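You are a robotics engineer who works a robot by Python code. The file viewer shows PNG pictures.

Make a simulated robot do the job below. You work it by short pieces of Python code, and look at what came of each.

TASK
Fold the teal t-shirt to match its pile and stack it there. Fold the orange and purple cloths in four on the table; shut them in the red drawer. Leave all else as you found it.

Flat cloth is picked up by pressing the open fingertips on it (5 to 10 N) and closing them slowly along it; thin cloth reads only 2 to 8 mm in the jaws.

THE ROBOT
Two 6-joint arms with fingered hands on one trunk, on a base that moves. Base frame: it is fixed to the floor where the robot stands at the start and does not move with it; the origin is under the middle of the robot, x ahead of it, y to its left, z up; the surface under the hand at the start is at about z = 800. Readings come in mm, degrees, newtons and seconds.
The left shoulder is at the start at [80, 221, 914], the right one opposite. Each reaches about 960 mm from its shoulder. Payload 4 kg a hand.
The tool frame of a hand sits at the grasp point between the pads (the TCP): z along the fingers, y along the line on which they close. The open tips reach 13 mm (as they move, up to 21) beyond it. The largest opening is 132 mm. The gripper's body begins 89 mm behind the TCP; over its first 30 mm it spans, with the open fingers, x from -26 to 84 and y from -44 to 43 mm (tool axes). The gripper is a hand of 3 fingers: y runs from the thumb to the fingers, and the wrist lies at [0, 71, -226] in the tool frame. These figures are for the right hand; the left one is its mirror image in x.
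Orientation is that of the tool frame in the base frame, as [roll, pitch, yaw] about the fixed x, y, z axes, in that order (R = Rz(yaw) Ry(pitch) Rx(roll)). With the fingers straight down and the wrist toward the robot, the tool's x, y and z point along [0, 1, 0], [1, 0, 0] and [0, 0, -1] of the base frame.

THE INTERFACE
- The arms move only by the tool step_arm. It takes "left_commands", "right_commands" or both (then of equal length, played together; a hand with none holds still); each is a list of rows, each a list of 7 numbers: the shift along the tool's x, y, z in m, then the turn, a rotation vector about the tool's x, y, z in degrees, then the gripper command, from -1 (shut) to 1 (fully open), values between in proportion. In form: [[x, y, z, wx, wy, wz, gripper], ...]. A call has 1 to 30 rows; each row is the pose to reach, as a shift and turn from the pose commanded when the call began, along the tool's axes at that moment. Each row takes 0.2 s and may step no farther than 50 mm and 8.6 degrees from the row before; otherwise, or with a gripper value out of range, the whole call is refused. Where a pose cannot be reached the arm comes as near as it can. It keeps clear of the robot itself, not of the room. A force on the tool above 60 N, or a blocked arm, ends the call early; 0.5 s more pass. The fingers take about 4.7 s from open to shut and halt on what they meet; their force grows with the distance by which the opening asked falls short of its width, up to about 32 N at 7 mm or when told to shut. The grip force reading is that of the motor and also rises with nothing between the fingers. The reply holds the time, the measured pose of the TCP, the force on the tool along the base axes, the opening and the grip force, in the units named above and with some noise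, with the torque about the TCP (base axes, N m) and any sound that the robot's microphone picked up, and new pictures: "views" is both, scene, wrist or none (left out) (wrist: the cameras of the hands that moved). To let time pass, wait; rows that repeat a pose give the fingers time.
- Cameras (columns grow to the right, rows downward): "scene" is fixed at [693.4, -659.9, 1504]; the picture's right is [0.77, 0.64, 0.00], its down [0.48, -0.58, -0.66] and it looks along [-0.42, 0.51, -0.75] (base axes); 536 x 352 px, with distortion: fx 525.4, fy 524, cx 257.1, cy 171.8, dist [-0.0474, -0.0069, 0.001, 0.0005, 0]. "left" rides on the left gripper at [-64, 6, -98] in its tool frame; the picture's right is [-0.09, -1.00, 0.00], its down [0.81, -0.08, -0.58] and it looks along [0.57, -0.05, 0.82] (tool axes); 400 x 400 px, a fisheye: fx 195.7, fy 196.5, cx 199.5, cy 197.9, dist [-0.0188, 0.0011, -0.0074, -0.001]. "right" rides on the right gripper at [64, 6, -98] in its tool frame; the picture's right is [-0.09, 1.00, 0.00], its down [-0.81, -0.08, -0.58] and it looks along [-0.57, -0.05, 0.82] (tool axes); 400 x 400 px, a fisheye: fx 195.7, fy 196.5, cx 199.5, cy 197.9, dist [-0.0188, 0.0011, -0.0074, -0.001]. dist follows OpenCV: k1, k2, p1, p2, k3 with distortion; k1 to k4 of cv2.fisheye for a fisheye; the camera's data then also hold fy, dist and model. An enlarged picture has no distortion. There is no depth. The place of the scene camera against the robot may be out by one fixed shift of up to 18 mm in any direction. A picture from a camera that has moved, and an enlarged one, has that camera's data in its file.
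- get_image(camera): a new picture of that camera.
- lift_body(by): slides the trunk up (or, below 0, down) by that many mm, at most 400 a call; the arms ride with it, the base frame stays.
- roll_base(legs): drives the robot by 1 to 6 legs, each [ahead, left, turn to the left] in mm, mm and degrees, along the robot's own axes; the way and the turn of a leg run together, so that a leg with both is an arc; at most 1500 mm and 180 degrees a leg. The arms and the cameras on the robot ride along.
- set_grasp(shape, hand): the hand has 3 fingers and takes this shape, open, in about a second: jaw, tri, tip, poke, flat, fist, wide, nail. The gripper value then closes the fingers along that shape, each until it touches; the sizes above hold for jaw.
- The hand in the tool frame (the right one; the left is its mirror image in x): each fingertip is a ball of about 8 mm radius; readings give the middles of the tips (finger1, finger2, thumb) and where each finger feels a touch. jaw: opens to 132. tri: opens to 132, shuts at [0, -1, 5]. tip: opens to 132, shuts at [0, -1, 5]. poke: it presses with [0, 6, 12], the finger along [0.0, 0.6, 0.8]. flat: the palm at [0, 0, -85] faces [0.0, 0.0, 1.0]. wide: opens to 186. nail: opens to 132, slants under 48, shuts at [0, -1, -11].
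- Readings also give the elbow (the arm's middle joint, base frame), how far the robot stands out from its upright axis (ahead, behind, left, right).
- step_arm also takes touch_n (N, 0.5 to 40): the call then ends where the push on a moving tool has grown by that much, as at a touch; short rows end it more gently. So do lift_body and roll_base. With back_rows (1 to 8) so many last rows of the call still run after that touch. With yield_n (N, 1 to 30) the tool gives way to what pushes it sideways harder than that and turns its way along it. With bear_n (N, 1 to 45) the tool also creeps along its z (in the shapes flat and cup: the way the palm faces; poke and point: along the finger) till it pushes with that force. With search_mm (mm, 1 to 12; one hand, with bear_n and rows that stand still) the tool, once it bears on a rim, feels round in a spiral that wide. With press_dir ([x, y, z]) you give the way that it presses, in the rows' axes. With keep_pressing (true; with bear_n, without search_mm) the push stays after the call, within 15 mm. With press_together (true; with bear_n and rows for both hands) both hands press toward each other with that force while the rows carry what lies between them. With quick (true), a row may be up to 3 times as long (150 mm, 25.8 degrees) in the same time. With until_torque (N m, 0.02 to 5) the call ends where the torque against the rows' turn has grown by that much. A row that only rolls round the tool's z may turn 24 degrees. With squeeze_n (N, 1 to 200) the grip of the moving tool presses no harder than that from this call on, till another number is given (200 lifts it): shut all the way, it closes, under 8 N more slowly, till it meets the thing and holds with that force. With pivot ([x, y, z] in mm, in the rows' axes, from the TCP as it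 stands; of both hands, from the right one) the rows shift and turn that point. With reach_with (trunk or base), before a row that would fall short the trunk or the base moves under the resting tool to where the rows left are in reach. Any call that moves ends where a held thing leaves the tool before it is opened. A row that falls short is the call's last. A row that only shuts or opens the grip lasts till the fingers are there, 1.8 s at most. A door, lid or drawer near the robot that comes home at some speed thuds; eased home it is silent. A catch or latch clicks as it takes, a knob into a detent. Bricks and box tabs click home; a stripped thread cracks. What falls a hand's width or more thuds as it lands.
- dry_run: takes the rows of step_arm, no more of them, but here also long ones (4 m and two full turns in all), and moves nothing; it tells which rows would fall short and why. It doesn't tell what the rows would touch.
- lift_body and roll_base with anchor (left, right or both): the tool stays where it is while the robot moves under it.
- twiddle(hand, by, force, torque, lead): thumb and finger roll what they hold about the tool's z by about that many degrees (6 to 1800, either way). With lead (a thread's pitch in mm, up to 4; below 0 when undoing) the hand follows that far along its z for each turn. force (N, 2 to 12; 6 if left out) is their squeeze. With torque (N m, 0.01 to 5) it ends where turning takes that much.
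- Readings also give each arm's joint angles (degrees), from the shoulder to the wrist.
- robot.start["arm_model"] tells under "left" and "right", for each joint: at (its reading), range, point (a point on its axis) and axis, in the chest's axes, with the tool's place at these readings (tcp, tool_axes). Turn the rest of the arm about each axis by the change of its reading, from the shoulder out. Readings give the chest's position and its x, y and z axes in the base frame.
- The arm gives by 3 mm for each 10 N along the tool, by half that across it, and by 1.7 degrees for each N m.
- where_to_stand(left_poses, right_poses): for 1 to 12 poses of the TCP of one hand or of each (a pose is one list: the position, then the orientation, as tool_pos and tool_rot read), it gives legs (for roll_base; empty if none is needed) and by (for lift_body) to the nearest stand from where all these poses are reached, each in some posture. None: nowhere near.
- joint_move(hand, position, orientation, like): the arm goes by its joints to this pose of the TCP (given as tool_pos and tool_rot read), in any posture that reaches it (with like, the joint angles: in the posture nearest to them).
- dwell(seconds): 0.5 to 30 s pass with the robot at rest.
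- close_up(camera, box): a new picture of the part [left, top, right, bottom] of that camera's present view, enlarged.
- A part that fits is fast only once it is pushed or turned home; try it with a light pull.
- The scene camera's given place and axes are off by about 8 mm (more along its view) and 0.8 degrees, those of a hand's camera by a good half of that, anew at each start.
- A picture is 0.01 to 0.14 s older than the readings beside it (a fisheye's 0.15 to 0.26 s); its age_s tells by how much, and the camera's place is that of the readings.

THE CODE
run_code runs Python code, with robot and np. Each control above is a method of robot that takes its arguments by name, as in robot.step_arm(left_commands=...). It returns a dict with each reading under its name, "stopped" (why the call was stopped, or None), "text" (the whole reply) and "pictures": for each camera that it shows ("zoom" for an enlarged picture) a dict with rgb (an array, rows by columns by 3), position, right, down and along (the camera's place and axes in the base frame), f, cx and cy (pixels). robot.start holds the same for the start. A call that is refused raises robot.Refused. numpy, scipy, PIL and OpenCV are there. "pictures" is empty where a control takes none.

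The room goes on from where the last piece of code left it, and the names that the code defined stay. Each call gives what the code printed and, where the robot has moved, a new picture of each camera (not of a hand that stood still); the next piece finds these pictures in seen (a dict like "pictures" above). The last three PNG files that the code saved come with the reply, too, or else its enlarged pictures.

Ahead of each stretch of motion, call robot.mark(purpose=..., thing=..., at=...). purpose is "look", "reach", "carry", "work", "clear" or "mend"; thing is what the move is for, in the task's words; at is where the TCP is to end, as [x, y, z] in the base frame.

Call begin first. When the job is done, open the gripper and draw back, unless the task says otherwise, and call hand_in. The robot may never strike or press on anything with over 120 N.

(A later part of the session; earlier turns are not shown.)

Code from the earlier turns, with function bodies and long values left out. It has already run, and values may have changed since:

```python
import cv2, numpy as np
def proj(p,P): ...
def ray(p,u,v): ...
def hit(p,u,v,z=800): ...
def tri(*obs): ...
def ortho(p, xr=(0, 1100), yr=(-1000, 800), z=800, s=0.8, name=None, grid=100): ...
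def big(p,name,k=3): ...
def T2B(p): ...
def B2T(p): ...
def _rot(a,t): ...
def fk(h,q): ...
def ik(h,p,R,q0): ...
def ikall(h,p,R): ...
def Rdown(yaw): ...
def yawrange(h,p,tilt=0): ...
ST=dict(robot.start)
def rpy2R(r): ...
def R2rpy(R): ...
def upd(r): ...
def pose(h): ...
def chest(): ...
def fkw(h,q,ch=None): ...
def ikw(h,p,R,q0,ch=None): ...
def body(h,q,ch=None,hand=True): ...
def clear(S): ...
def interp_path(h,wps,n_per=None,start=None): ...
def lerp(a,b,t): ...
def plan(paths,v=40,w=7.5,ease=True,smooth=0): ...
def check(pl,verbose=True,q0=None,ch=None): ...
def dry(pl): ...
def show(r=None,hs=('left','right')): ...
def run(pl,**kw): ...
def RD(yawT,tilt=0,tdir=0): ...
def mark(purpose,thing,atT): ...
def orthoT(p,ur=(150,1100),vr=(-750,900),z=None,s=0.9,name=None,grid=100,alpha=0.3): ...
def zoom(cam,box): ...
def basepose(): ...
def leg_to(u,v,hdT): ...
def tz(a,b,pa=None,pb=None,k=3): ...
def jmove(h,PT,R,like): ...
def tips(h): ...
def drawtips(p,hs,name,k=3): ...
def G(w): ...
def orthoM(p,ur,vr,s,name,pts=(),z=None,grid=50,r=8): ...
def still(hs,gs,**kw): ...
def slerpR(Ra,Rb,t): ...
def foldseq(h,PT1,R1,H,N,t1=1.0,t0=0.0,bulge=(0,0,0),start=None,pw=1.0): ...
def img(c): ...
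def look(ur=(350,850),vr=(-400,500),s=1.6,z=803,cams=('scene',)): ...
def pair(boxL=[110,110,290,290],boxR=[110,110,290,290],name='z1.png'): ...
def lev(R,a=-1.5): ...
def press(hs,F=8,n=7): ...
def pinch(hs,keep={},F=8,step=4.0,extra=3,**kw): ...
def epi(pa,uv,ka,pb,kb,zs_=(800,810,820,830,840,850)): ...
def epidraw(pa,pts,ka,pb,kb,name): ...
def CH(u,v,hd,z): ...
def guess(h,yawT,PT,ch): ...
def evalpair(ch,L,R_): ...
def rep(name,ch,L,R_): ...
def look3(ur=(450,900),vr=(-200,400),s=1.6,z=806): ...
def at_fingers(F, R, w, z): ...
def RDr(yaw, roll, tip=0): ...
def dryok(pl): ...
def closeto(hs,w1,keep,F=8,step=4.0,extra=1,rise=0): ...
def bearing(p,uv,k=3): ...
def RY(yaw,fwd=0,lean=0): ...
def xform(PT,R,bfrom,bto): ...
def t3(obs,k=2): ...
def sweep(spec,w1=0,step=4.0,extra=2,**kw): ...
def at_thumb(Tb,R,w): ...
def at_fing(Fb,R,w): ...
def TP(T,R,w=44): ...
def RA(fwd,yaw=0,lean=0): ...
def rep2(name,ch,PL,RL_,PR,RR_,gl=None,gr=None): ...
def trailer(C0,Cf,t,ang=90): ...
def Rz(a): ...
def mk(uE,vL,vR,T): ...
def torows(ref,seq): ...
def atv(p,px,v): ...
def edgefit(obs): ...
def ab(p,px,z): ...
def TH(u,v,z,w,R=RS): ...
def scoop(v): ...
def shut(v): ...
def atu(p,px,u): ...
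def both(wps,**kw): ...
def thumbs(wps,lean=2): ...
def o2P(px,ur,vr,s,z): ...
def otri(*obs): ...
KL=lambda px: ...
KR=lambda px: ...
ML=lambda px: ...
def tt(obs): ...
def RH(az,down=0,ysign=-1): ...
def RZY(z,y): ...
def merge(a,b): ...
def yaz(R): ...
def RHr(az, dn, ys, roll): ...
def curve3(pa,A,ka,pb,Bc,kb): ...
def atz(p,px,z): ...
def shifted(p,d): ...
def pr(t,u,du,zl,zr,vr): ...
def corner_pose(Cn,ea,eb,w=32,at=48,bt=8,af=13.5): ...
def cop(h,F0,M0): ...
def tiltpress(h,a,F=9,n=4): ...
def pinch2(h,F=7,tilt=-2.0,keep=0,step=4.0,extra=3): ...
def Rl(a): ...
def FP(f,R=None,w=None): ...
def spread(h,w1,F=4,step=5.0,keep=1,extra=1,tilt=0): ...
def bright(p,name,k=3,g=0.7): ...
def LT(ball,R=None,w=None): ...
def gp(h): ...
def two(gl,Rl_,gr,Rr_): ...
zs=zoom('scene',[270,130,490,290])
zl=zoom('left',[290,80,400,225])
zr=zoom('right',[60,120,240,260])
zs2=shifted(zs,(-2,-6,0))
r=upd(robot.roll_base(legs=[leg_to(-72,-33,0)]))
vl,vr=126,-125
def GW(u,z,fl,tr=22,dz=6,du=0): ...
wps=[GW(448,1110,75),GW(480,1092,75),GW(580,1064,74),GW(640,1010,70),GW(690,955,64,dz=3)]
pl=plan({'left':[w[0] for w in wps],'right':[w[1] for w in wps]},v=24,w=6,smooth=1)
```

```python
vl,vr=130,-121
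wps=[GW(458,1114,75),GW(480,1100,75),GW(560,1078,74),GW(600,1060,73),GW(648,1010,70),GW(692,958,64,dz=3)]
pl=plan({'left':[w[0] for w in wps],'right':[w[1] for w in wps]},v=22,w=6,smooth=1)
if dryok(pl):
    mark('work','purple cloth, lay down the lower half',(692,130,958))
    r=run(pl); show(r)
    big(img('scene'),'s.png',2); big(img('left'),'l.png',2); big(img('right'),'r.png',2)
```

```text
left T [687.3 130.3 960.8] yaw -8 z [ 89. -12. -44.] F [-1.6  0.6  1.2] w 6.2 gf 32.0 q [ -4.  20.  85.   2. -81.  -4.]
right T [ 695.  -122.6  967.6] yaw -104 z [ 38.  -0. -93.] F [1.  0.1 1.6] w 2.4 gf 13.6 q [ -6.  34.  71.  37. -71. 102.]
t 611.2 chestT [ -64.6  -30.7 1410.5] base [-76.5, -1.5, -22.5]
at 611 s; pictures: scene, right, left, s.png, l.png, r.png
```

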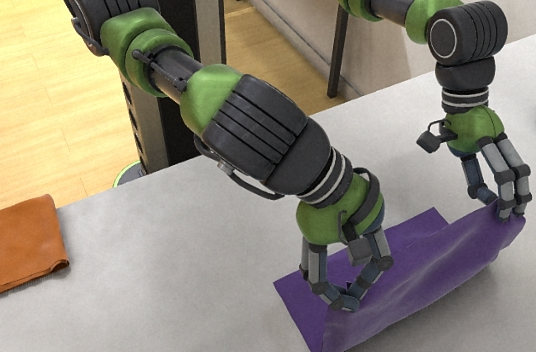

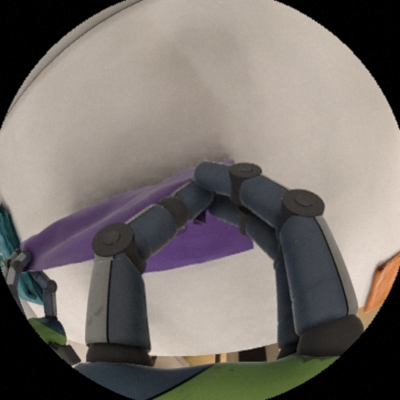

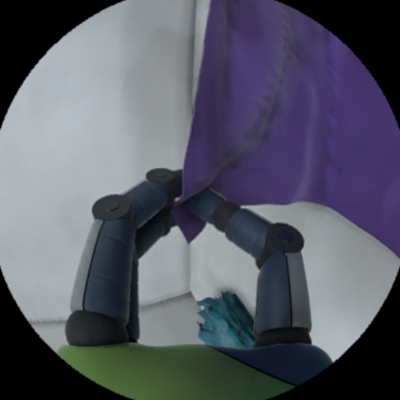

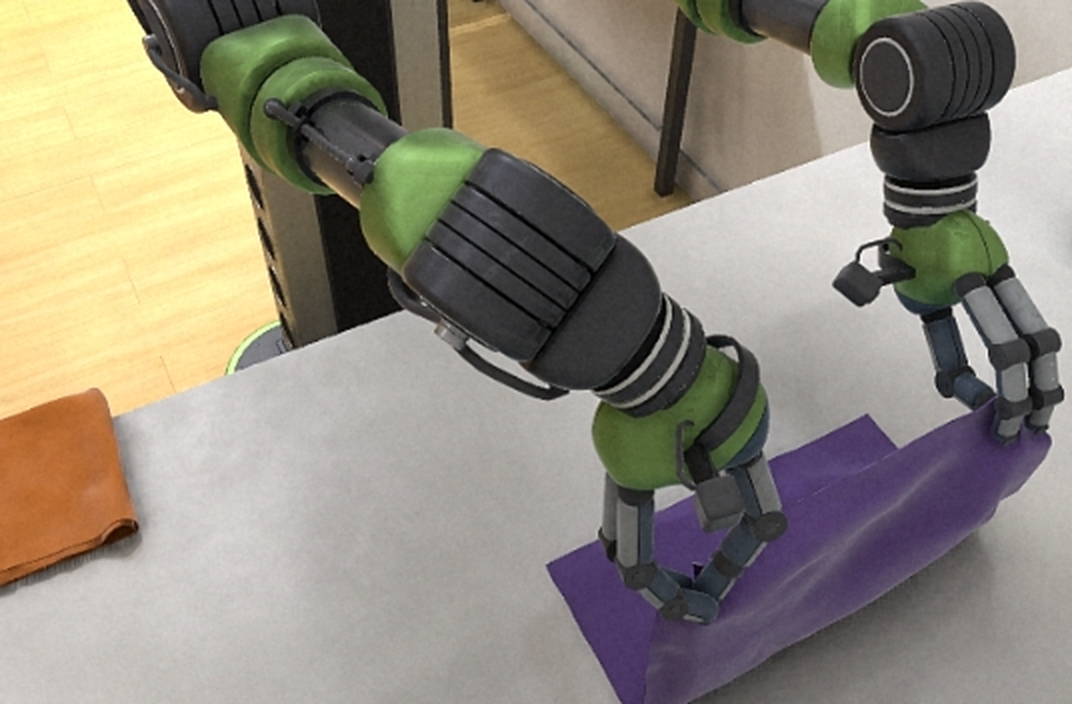

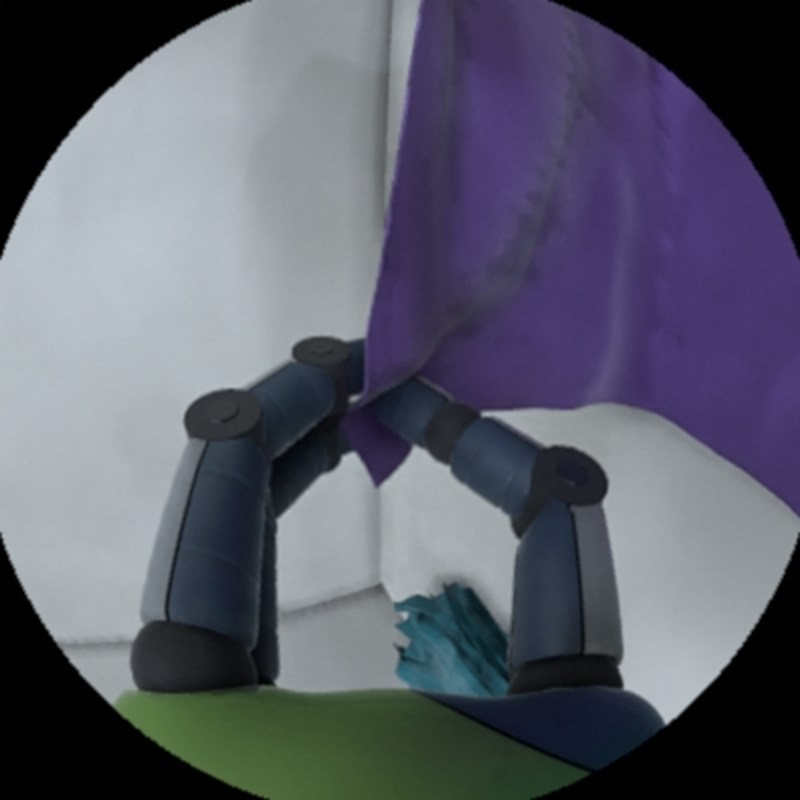

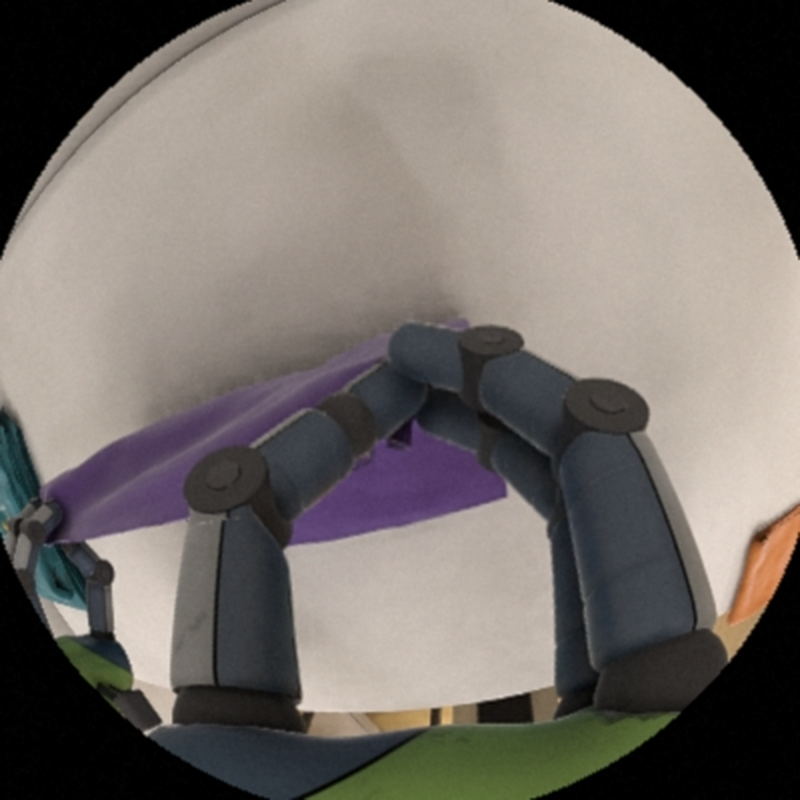

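```python
s=shifted(img('scene'),(-2,-6,0)); pr=img('right'); pL=img('left')
print('D',atz(s,(546/2,566/2),802),atz(pr,(506/2,496/2),802),'C',atz(s,(866/2,414/2),802))
print('edge',[atz(pr,(a[0]/2,a[1]/2),802) for a in ((400,524),(292,545))])
print('left side',[atz(pL,(a[0]/2,a[1]/2),802) for a in ((680,432),(740,472),(795,512))])
z1=zoom('scene',[455,170,536,250]); bright(z1,'z1.png',2,0.6)
z2=zoom('scene',[300,260,400,340]); bright(z2,'z2.png',2,0.6)
z3=zoom('right',[160,150,270,260]); bright(z3,'z3.png',2,0.6)
print(gp('left'),gp('right'),B2T(tips('left')),B2T(tips('right')))
```

```text
D [ 556. -140.  802.] [ 554. -144.  802.] C [554. 168. 802.]
edge [array([552., -53., 802.]), array([551.,  56., 802.])]
left side [array([653., 175., 802.]), array([608., 174., 802.]), array([564., 173., 802.])]
[690.9 129.8 959.1] [ 691.1 -121.1  961.7] [[688.9 118.4 962.9]
 [694.4 140.9 965.1]
 [685.  130.4 960.4]] [[ 706.3 -127.8  969.2]
 [ 683.7 -126.7  958.7]
 [ 697.2 -117.6  966.5]]
at 611 s; pictures: z1.png, z2.png, z3.png
```

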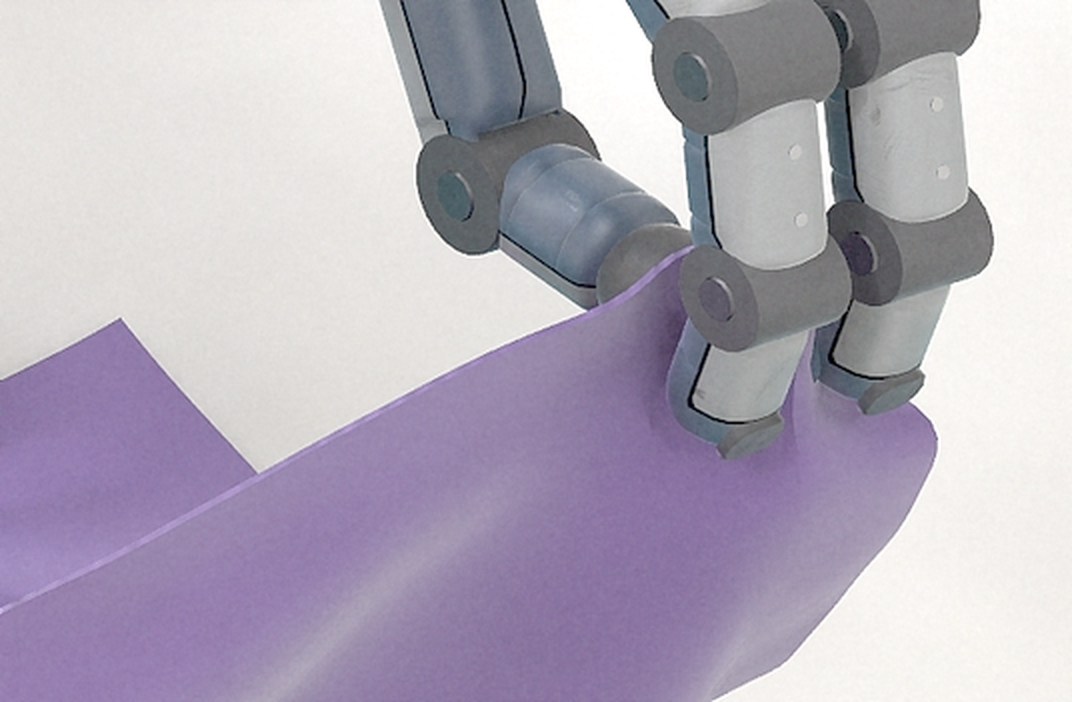

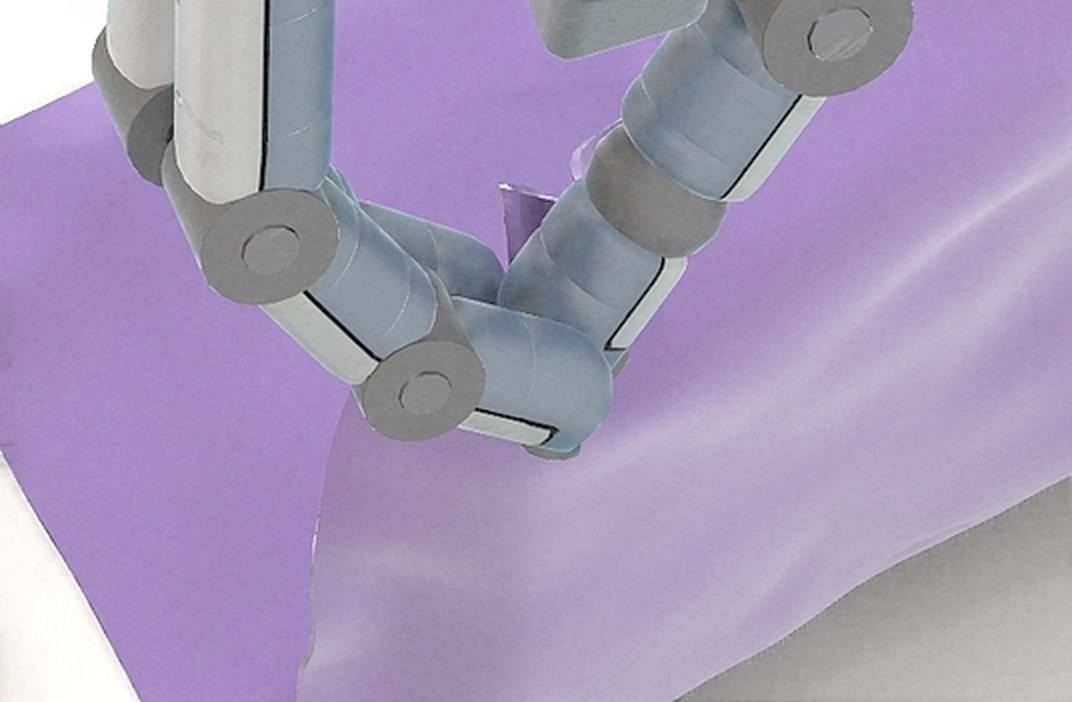

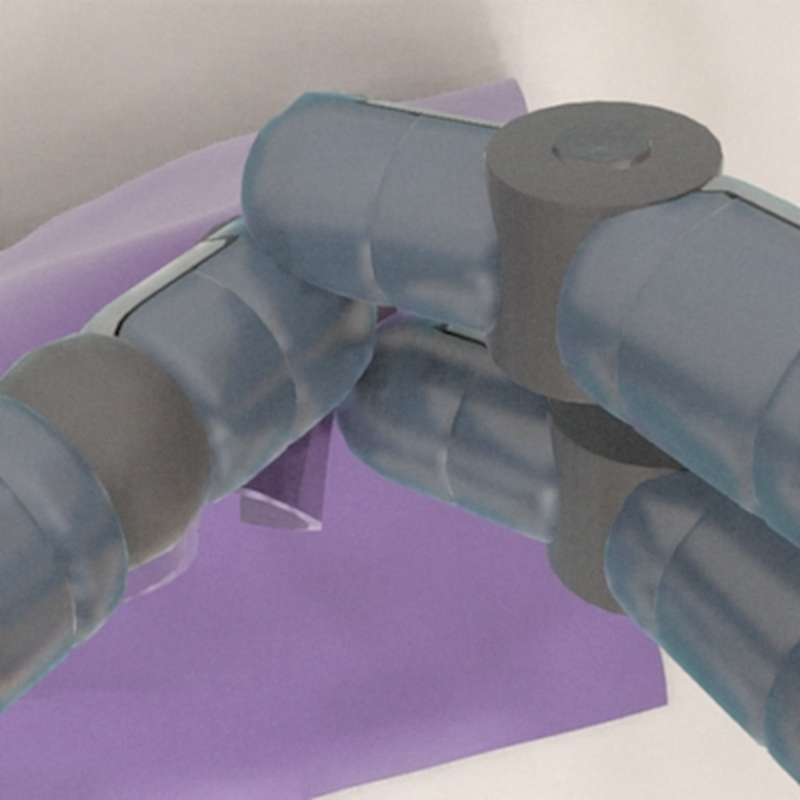

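```python
def GW2(u,z,s,fl,tr,yr):
    return two((u+5*s,130+20*s,z+3*s),RA(fl,-8+3*s),(u-3*s,-121+20*s,z+2-4*s),lev(RD(yr,tr,0),-7*s))
wps=[GW2(655,928,.3,60,21,-102),GW2(612,884,.6,54,20,-99),GW2(583,846,.9,49,18,-96),GW2(568,818,1,46,17,-94)]
pl=plan({'left':[w[0] for w in wps],'right':[w[1] for w in wps]},v=16,w=6,smooth=1)
check(pl)
for h in pl: p,R,_=pl[h][-1]; print(B2T(np.array(ST[h+'_fingertips'])@R.T+p))
if dryok(pl):
    mark('work','purple cloth, first fold',(573,150,821))
    r=run(pl); show(r); print(B2T(tips('left')),B2T(tips('right')))
    z1=zoom('scene',[230,170,500,350]); bright(z1,'z1.png',2,0.6)
    bright(img('left'),'l.png',2,0.6); bright(img('right'),'r.png',2,0.6)
```

```text
left rows 14 ikerr 0.0 jump 1 clear {'table': 60, 'wallL': 570, 'wallR': 717, 'wallB': 439} 
   qmin [ -4.  10.  83.   0. -88.  -4.] qmax [ -4.  20.  88.   1. -81.  -1.] end [ -4.  10.  83.   0. -88.  -1.]
right rows 14 ikerr 0.0 jump 2 clear {'table': 90, 'wallL': 857, 'wallR': 369, 'wallB': 326} 
   qmin [-12.  18.  71.  30. -72.  96.] qmax [ -6.  33.  78.  37. -69. 101.] end [-12.  18.  74.  30. -69.  96.]
   arm-arm 101
[[572.8 138.4 824.8]
 [577.7 161.1 826.2]
 [567.8 150.3 824.1]]
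[[ 581.7 -104.2  822.6]
 [ 558.2 -108.   814.9]
 [ 570.9  -95.9  819.4]]
left T [569.7 150.6 824.2] yaw -5 z [ 72.  -7. -70.] F [-1.2  0.7  0.6] w 5.7 gf 31.9 q [ -4.  10.  84.   0. -88.  -1.]
right T [569.8 -99.5 822.4] yaw -96 z [ 28. -12. -95.] F [-0.1 -0.   2.3] w 2.4 gf 14.6 q [-12.  18.  75.  30. -69.  97.]
t 614.6 chestT [ -65.8  -30.5 1410.5] base [-76.5, -1.5, -22.5]
[[573.3 138.3 824.9]
 [577.3 161.4 826.6]
 [567.3 150.6 824.5]] [[ 581.9 -102.8  823.4]
 [ 558.4 -106.5  815.7]
 [ 570.8  -94.3  821.8]]
at 615 s; pictures: scene, right, left, z1.png, l.png, r.png
```

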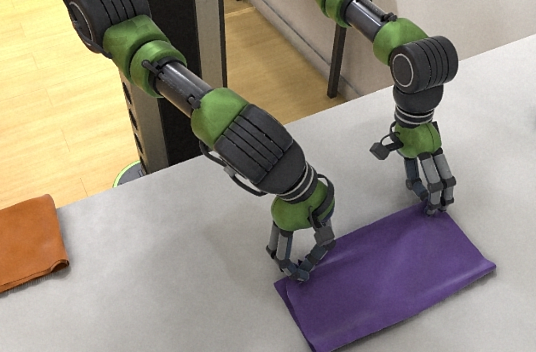

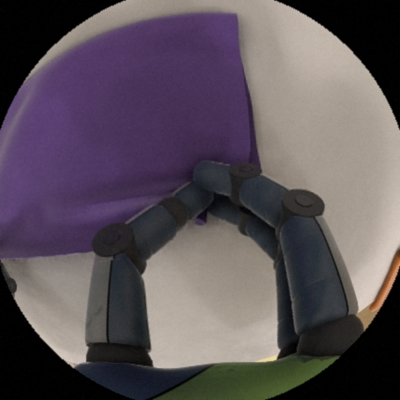

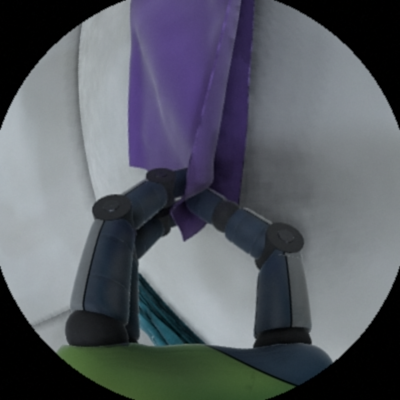

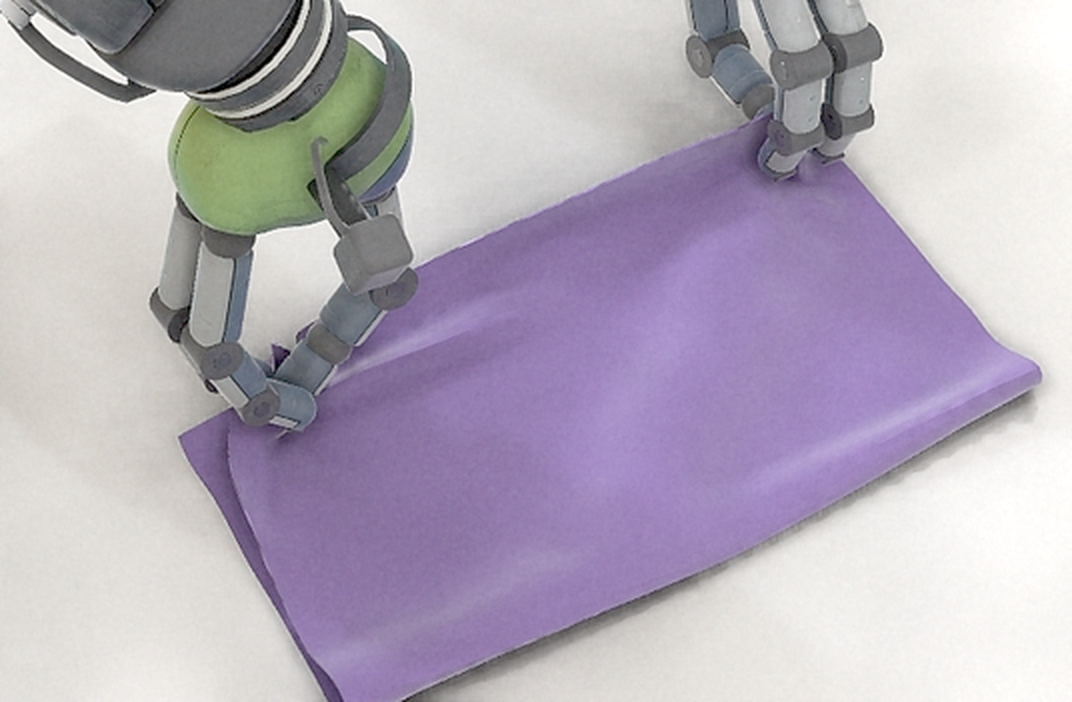

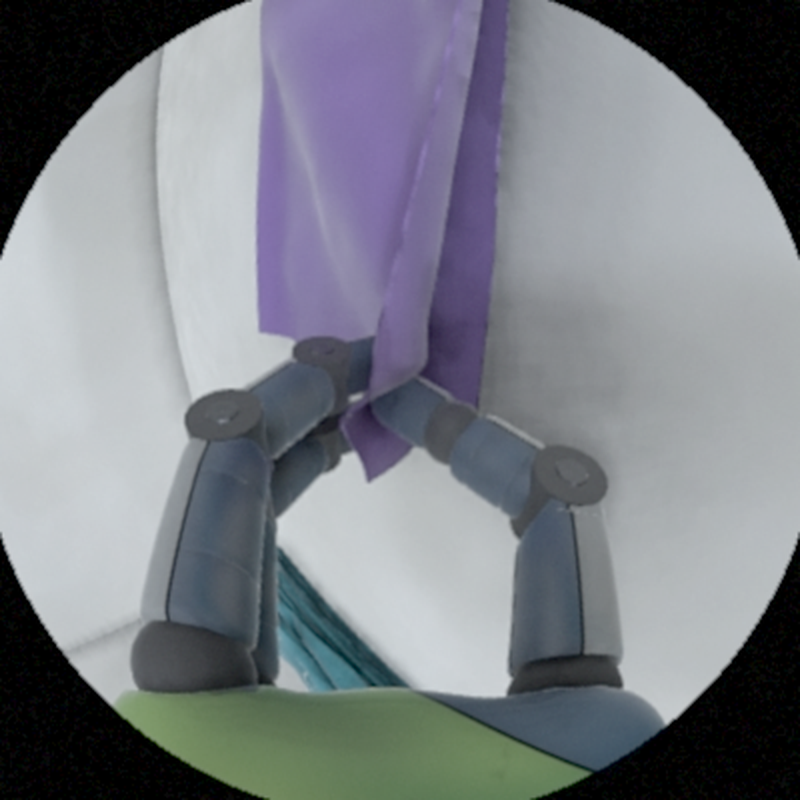

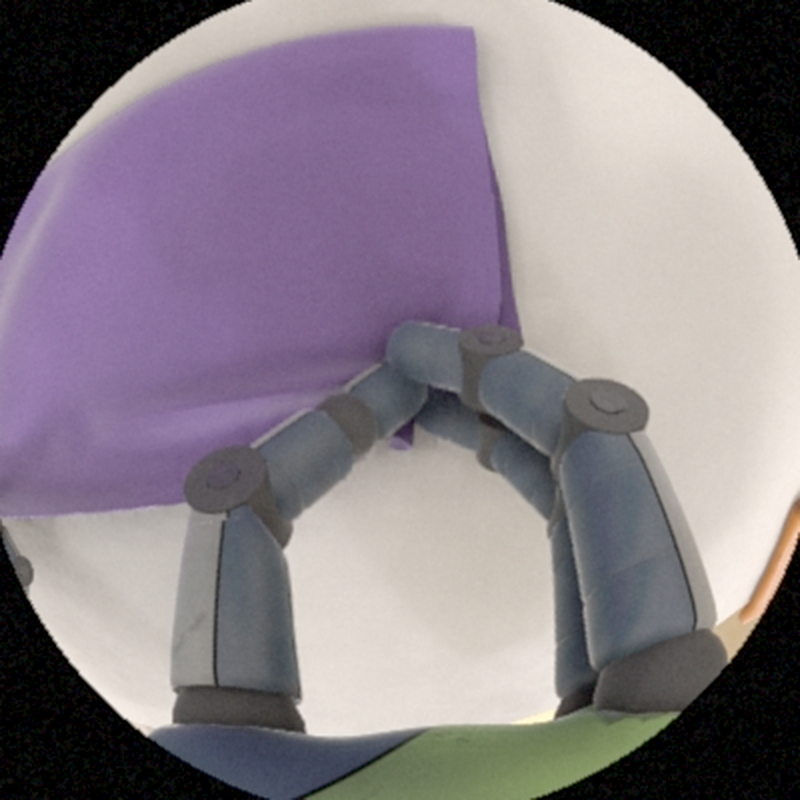

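```python
s=shifted(img('scene'),(-2,-6,0)); pr=img('right'); pL=img('left')
orthoT(s,ur=(500,760),vr=(-200,230),z=804,s=2.4,name='o1.png',grid=50,alpha=0.2)
orthoT(pr,ur=(500,760),vr=(-200,230),z=804,s=2.4,name='o2.png',grid=50,alpha=0.2)
print('lower near edge (left cam)',[atz(pL,(a[0]/2,a[1]/2),802) for a in ((480,400),(495,250),(505,100))])
z2=zoom('scene',[265,245,335,315]); bright(z2,'z2.png',2,0.6)
```

```text
lower near edge (left cam) [array([554., 160., 802.]), array([556., 111., 802.]), array([556.,  67., 802.])]
at 615 s; pictures: o1.png, o2.png, z2.png
```

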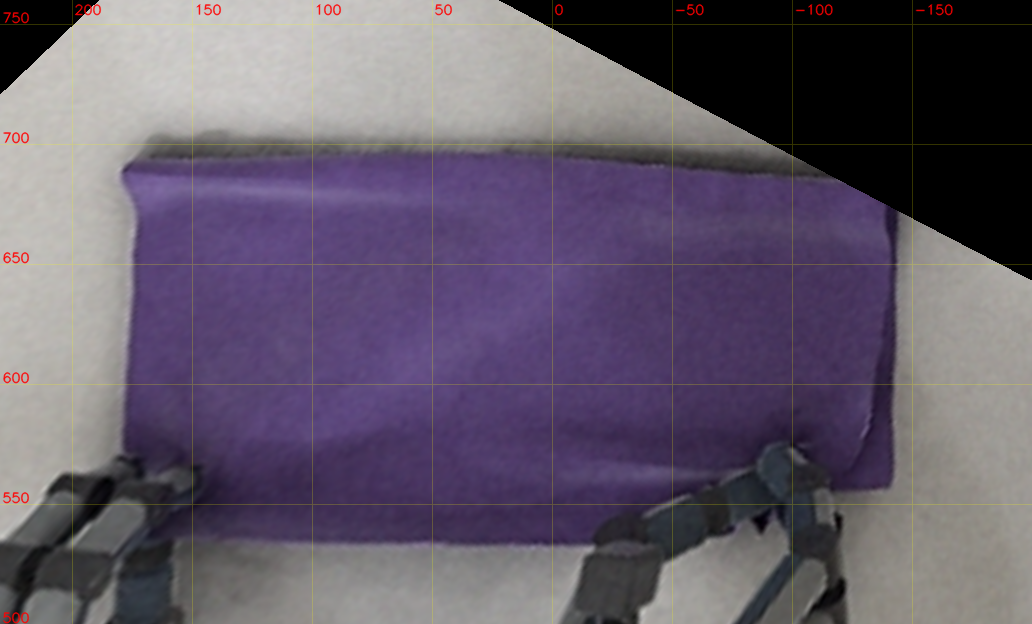

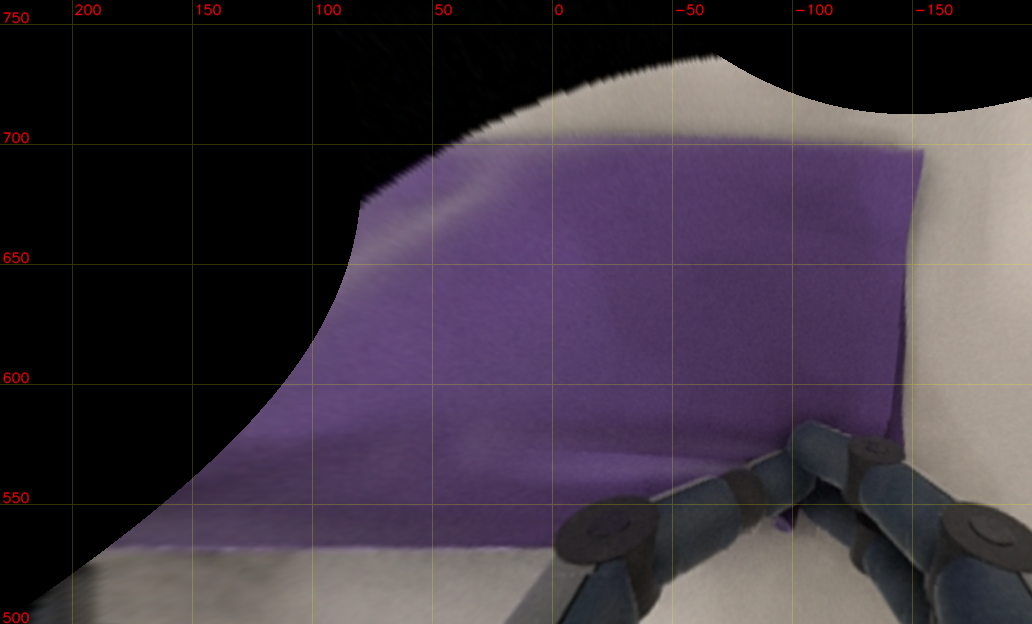

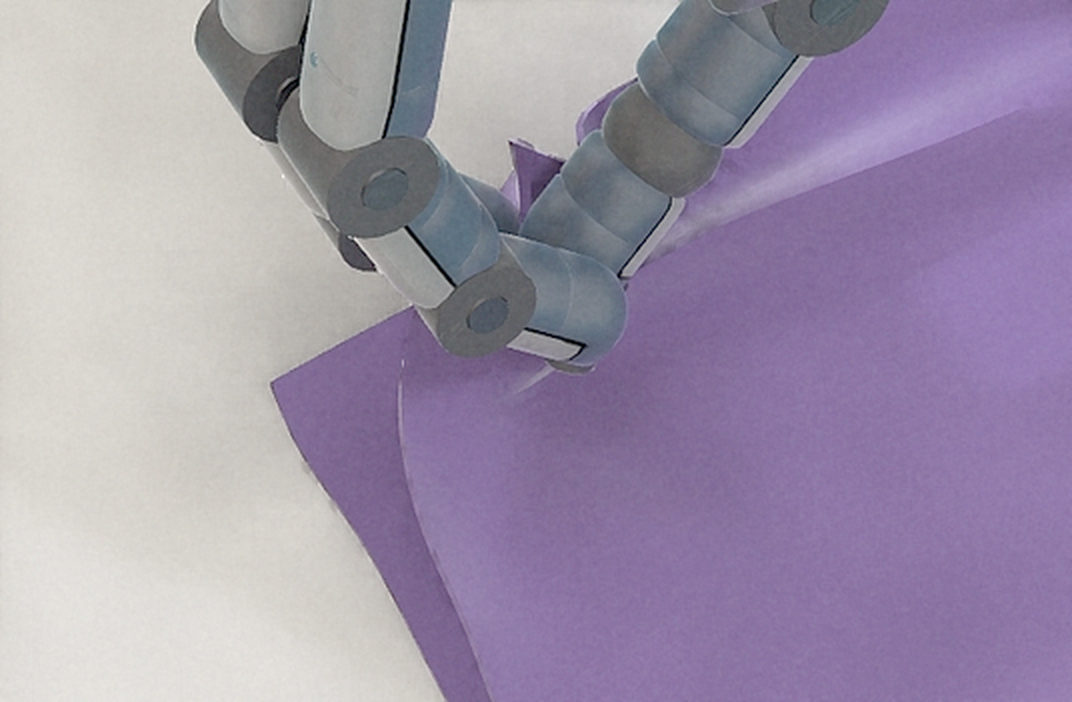

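```python
def rel(h,d,R=None,g=None): return (pose(h)[0]+T2B(d),R,g)
pl=plan({h:[rel(h,(6,0,18)),rel(h,(14,0,20)),rel(h,(12,0,-2))] for h in ('left','right')},v=11,smooth=1)
mark('work','purple cloth, line up the first fold',(582,150,822))
r=run(pl); show(r)
s=shifted(img('scene'),(-2,-6,0)); pr=img('right'); pL=img('left')
orthoT(s,ur=(500,760),vr=(-200,230),z=804,s=2.4,name='o1.png',grid=50,alpha=0.2)
bright(pL,'l.png',2,0.6); bright(pr,'r.png',2,0.6)
```

```text
left T [581.8 150.5 822.2] yaw -5 z [ 72.  -7. -70.] F [-1.   0.1  0.5] w 5.7 gf 32.3 q [ -4.  12.  81.   0. -87.  -2.]
right T [581.5 -99.6 820.9] yaw -96 z [ 28. -12. -95.] F [ 1.  -0.5  1.5] w 2.4 gf 14.6 q [-12.  20.  72.  31. -68.  96.]
t 616.3 chestT [ -65.5  -30.6 1410.5] base [-76.5, -1.5, -22.5]
at 616 s; pictures: scene, right, left, o1.png, l.png, r.png
```

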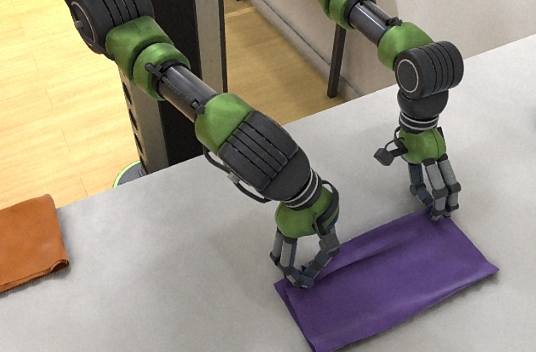

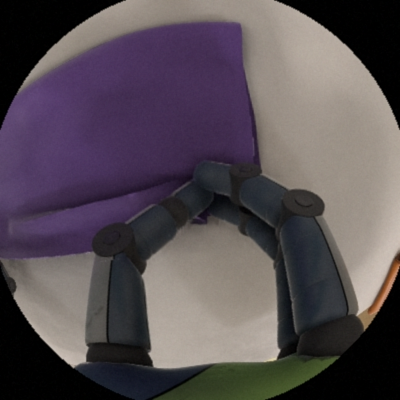

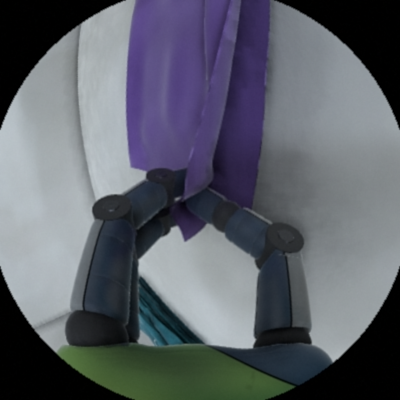

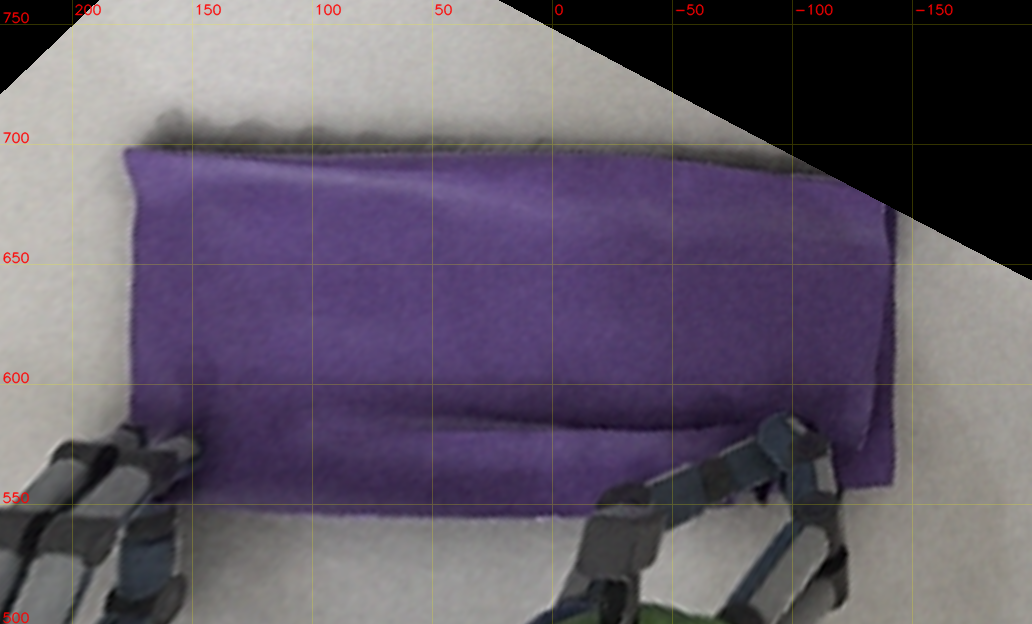

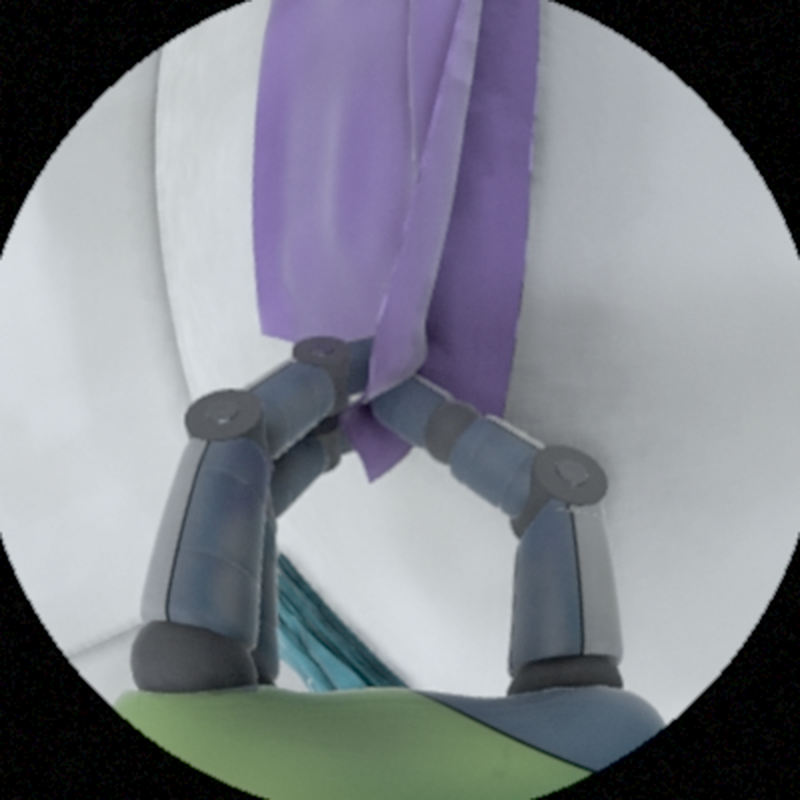

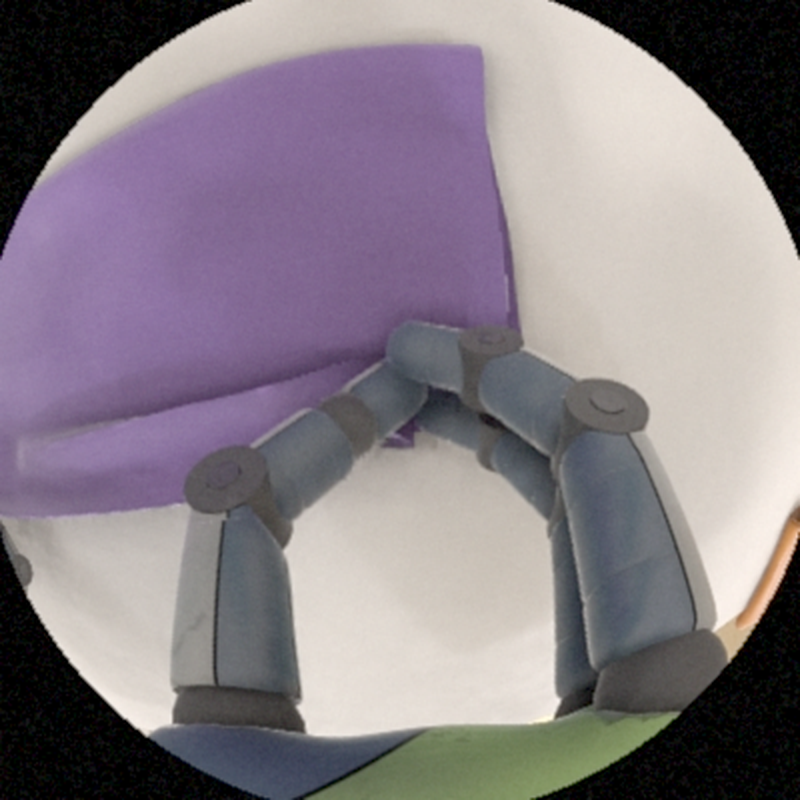

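```python
pL_,RL_=pose('left'); pR_,RR_=pose('right')
a=pL_+T2B((-2,0,-2)); b=pR_+T2B((-7,0,-1))
wl=26; wr=36
aL=a+RL_[:,1]*(wl-6)/2; bR=b+RR_[:,1]*9
seqL=[(a,RL_,-1),(a,RL_,-1)]+[(a+(aL-a)*t,RL_,G(6+(wl-6)*t)) for t in (.2,.4,.6,.8,1,1,1)]
seqR=[(b,RR_,-1),(b,RR_,-1)]+[(b+(bR-b)*t,RR_,G(3+(wr-3)*t)) for t in (.15,.3,.45,.6,.75,.9,1)]
mark('clear','purple cloth',B2T(aL))
r=run({'left':seqL,'right':seqR}); show(r); print(B2T(tips('left')),B2T(tips('right')))
z1=zoom('scene',[230,170,500,350]); bright(z1,'z1.png',2,0.6)
bright(img('left'),'l.png',2,0.6); bright(img('right'),'r.png',2,0.6)
```

```text
left T [587.6 149.9 828.4] yaw -6 z [ 72.  -7. -70.] F [-0.2  0.6  3.4] w 27.7 gf 0.0 q [ -4.  13.  81.   0. -88.  -2.]
right T [ 573.4 -108.6  820. ] yaw -96 z [ 28. -12. -95.] F [0.5 0.  1.2] w 35.4 gf 0.0 q [-11.  19.  74.  31. -69.  95.]
t 618.5 chestT [ -66.   -30.9 1410.5] base [-76.5, -1.5, -22.5]
[[604.7 136.3 839.5]
 [607.2 160.9 840.3]
 [574.2 151.6 808.7]] [[ 584.3 -135.2  820.9]
 [ 560.1 -133.6  813. ]
 [ 577.4  -81.9  813.3]]
at 619 s; pictures: scene, right, left, z1.png, l.png, r.png
```

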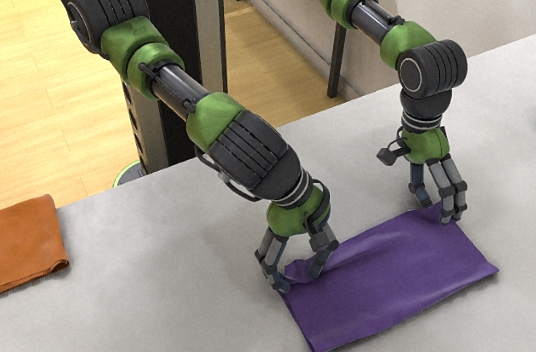

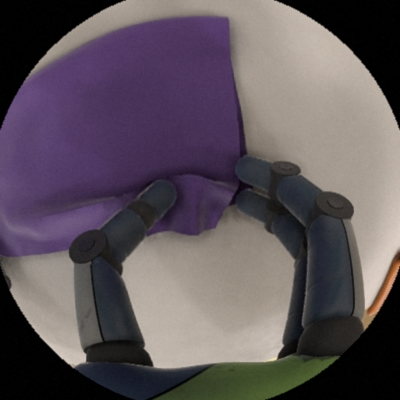

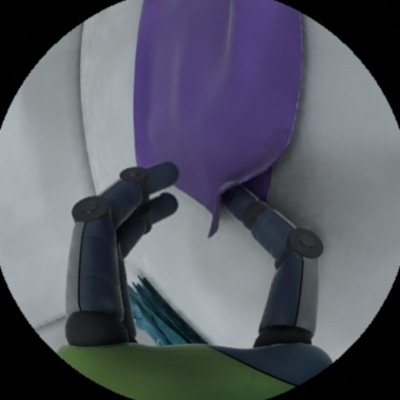

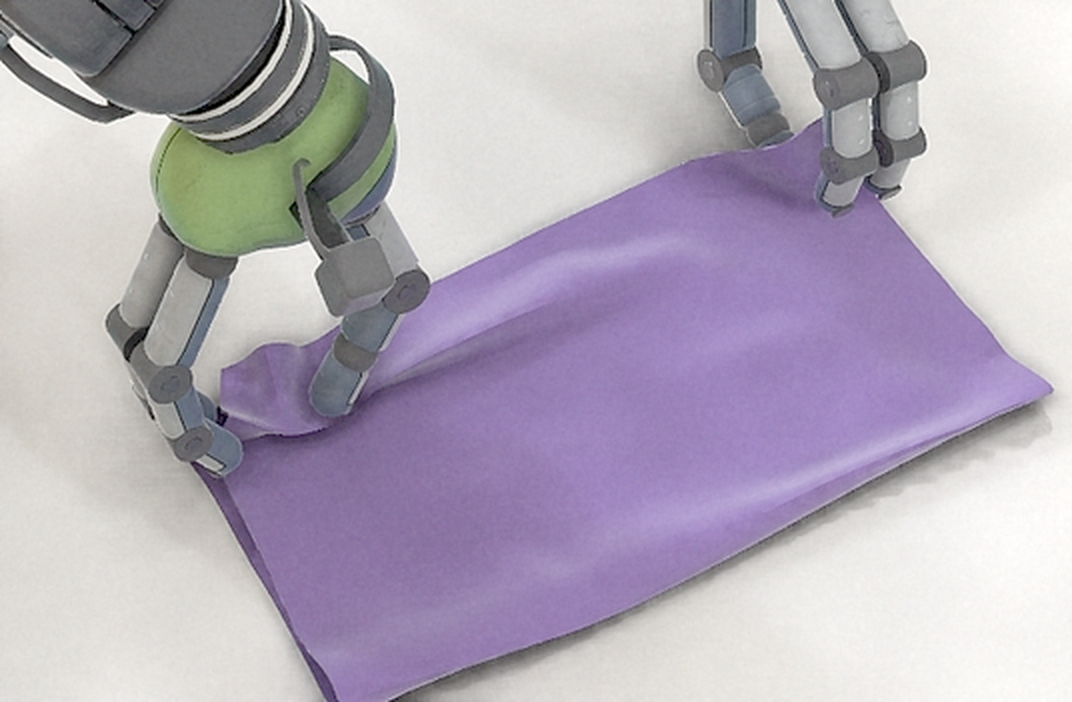

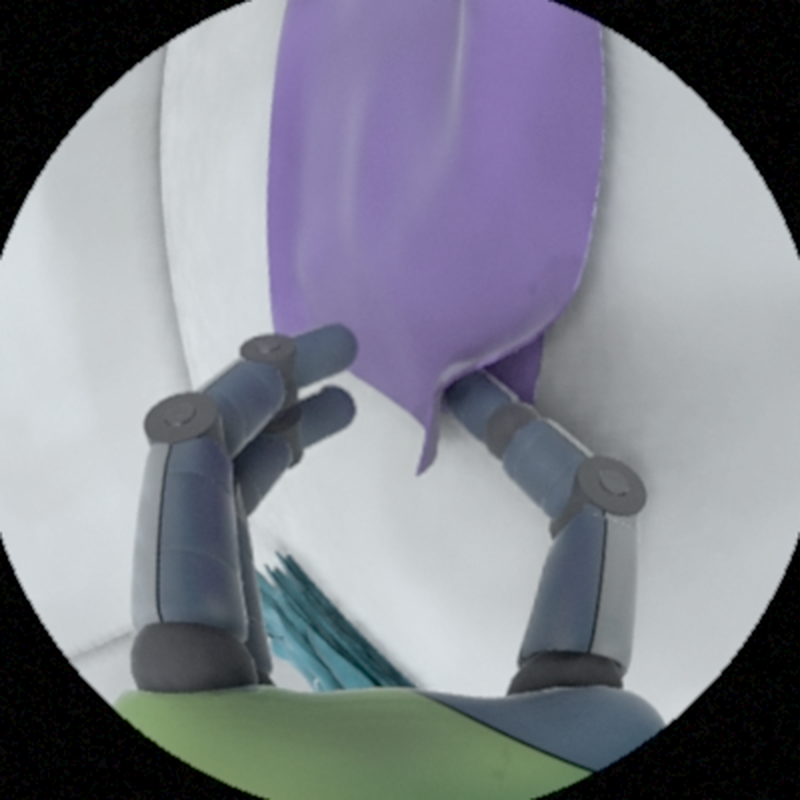

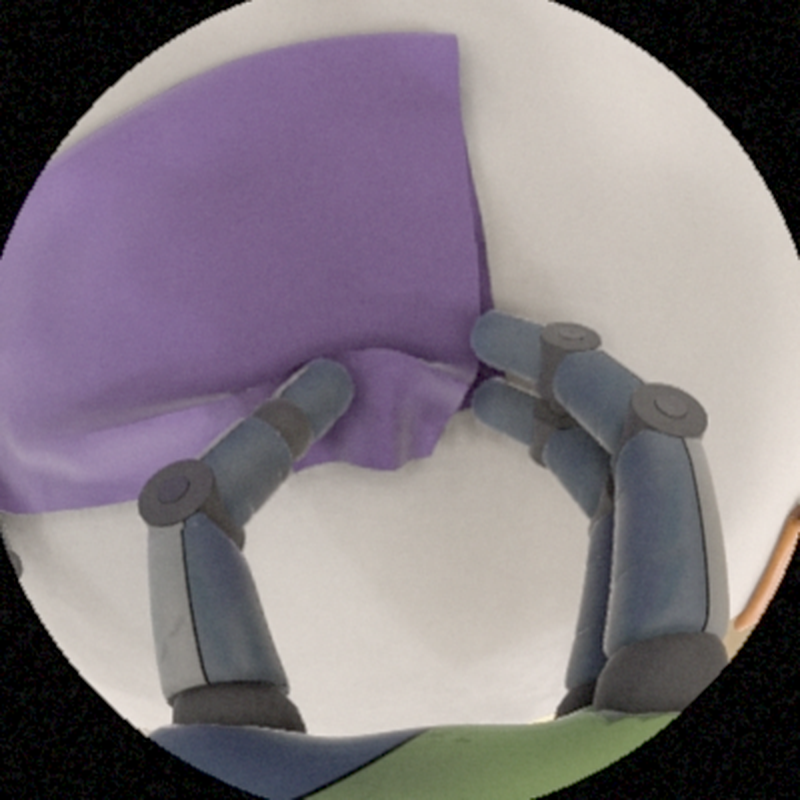

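```python
RLc=lev(RD(94,8,0),-1.5)
pl=plan({'left':[rel('left',(-6,0,4)),rel('left',(-45,0,6)),(T2B((540,120,890)),slerpR(pose('left')[1],RLc,0.35),G(34)),(T2B((560,60,940)),RLc,G(42))],
         'right':[rel('right',(0,0,8)),rel('right',(-8,-4,45)),(T2B((530,-190,930)),RD(-105,20,0),None),(T2B((480,-290,980)),RD(-115,20,0),None)]},v=26,w=7,smooth=0)
check(pl)
if dryok(pl):
    mark('clear','purple cloth',(560,60,940))
    r=run(pl); show(r)
    s=shifted(img('scene'),(-2,-6,0)); pL=img('left')
    orthoT(s,ur=(500,760),vr=(-200,230),z=804,s=2.4,name='o1.png',grid=50,alpha=0.2)
    orthoT(pL,ur=(500,760),vr=(-200,230),z=804,s=2.4,name='o2.png',grid=50,alpha=0.2)
    z1=zoom('scene',[250,190,510,352]); bright(z1,'z1.png',2,0.6)
```

```text
left rows 18 ikerr 0.0 jump 8 clear {'table': 69, 'wallL': 569, 'wallR': 671, 'wallB': 423} 
   qmin [  -8.    7.   83.    0. -105.   -2.] qmax [ -4.  23.  94.  37. -89. 106.] end [ -8.  23.  87.  37. -93. 106.]
right rows 18 ikerr 0.0 jump 5 clear {'table': 100, 'wallL': 866, 'wallR': 245, 'wallB': 428} 
   qmin [-11.   4.  75.  30. -92.  96.] qmax [ 16.  19. 117.  45. -71. 106.] end [ 16.   4. 117.  45. -92. 106.]
   arm-arm 106
left T [559.6  59.9 938.7] yaw 95 z [ 14.   2. -99.] F [-2.2  1.8 -0.7] w 38.3 gf 0.0 q [ -8.  23.  88.  37. -93. 107.]
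right T [ 480.7 -290.7  979.5] yaw -113 z [ 35.   0. -94.] F [1.4 0.1 1.2] w 35.4 gf 0.1 q [ 16.   4. 117.  45. -92. 106.]
t 622.6 chestT [ -65.8  -31.4 1410.5] base [-76.5, -1.5, -22.5]
at 623 s; pictures: scene, right, left, o1.png, o2.png, z1.png
```

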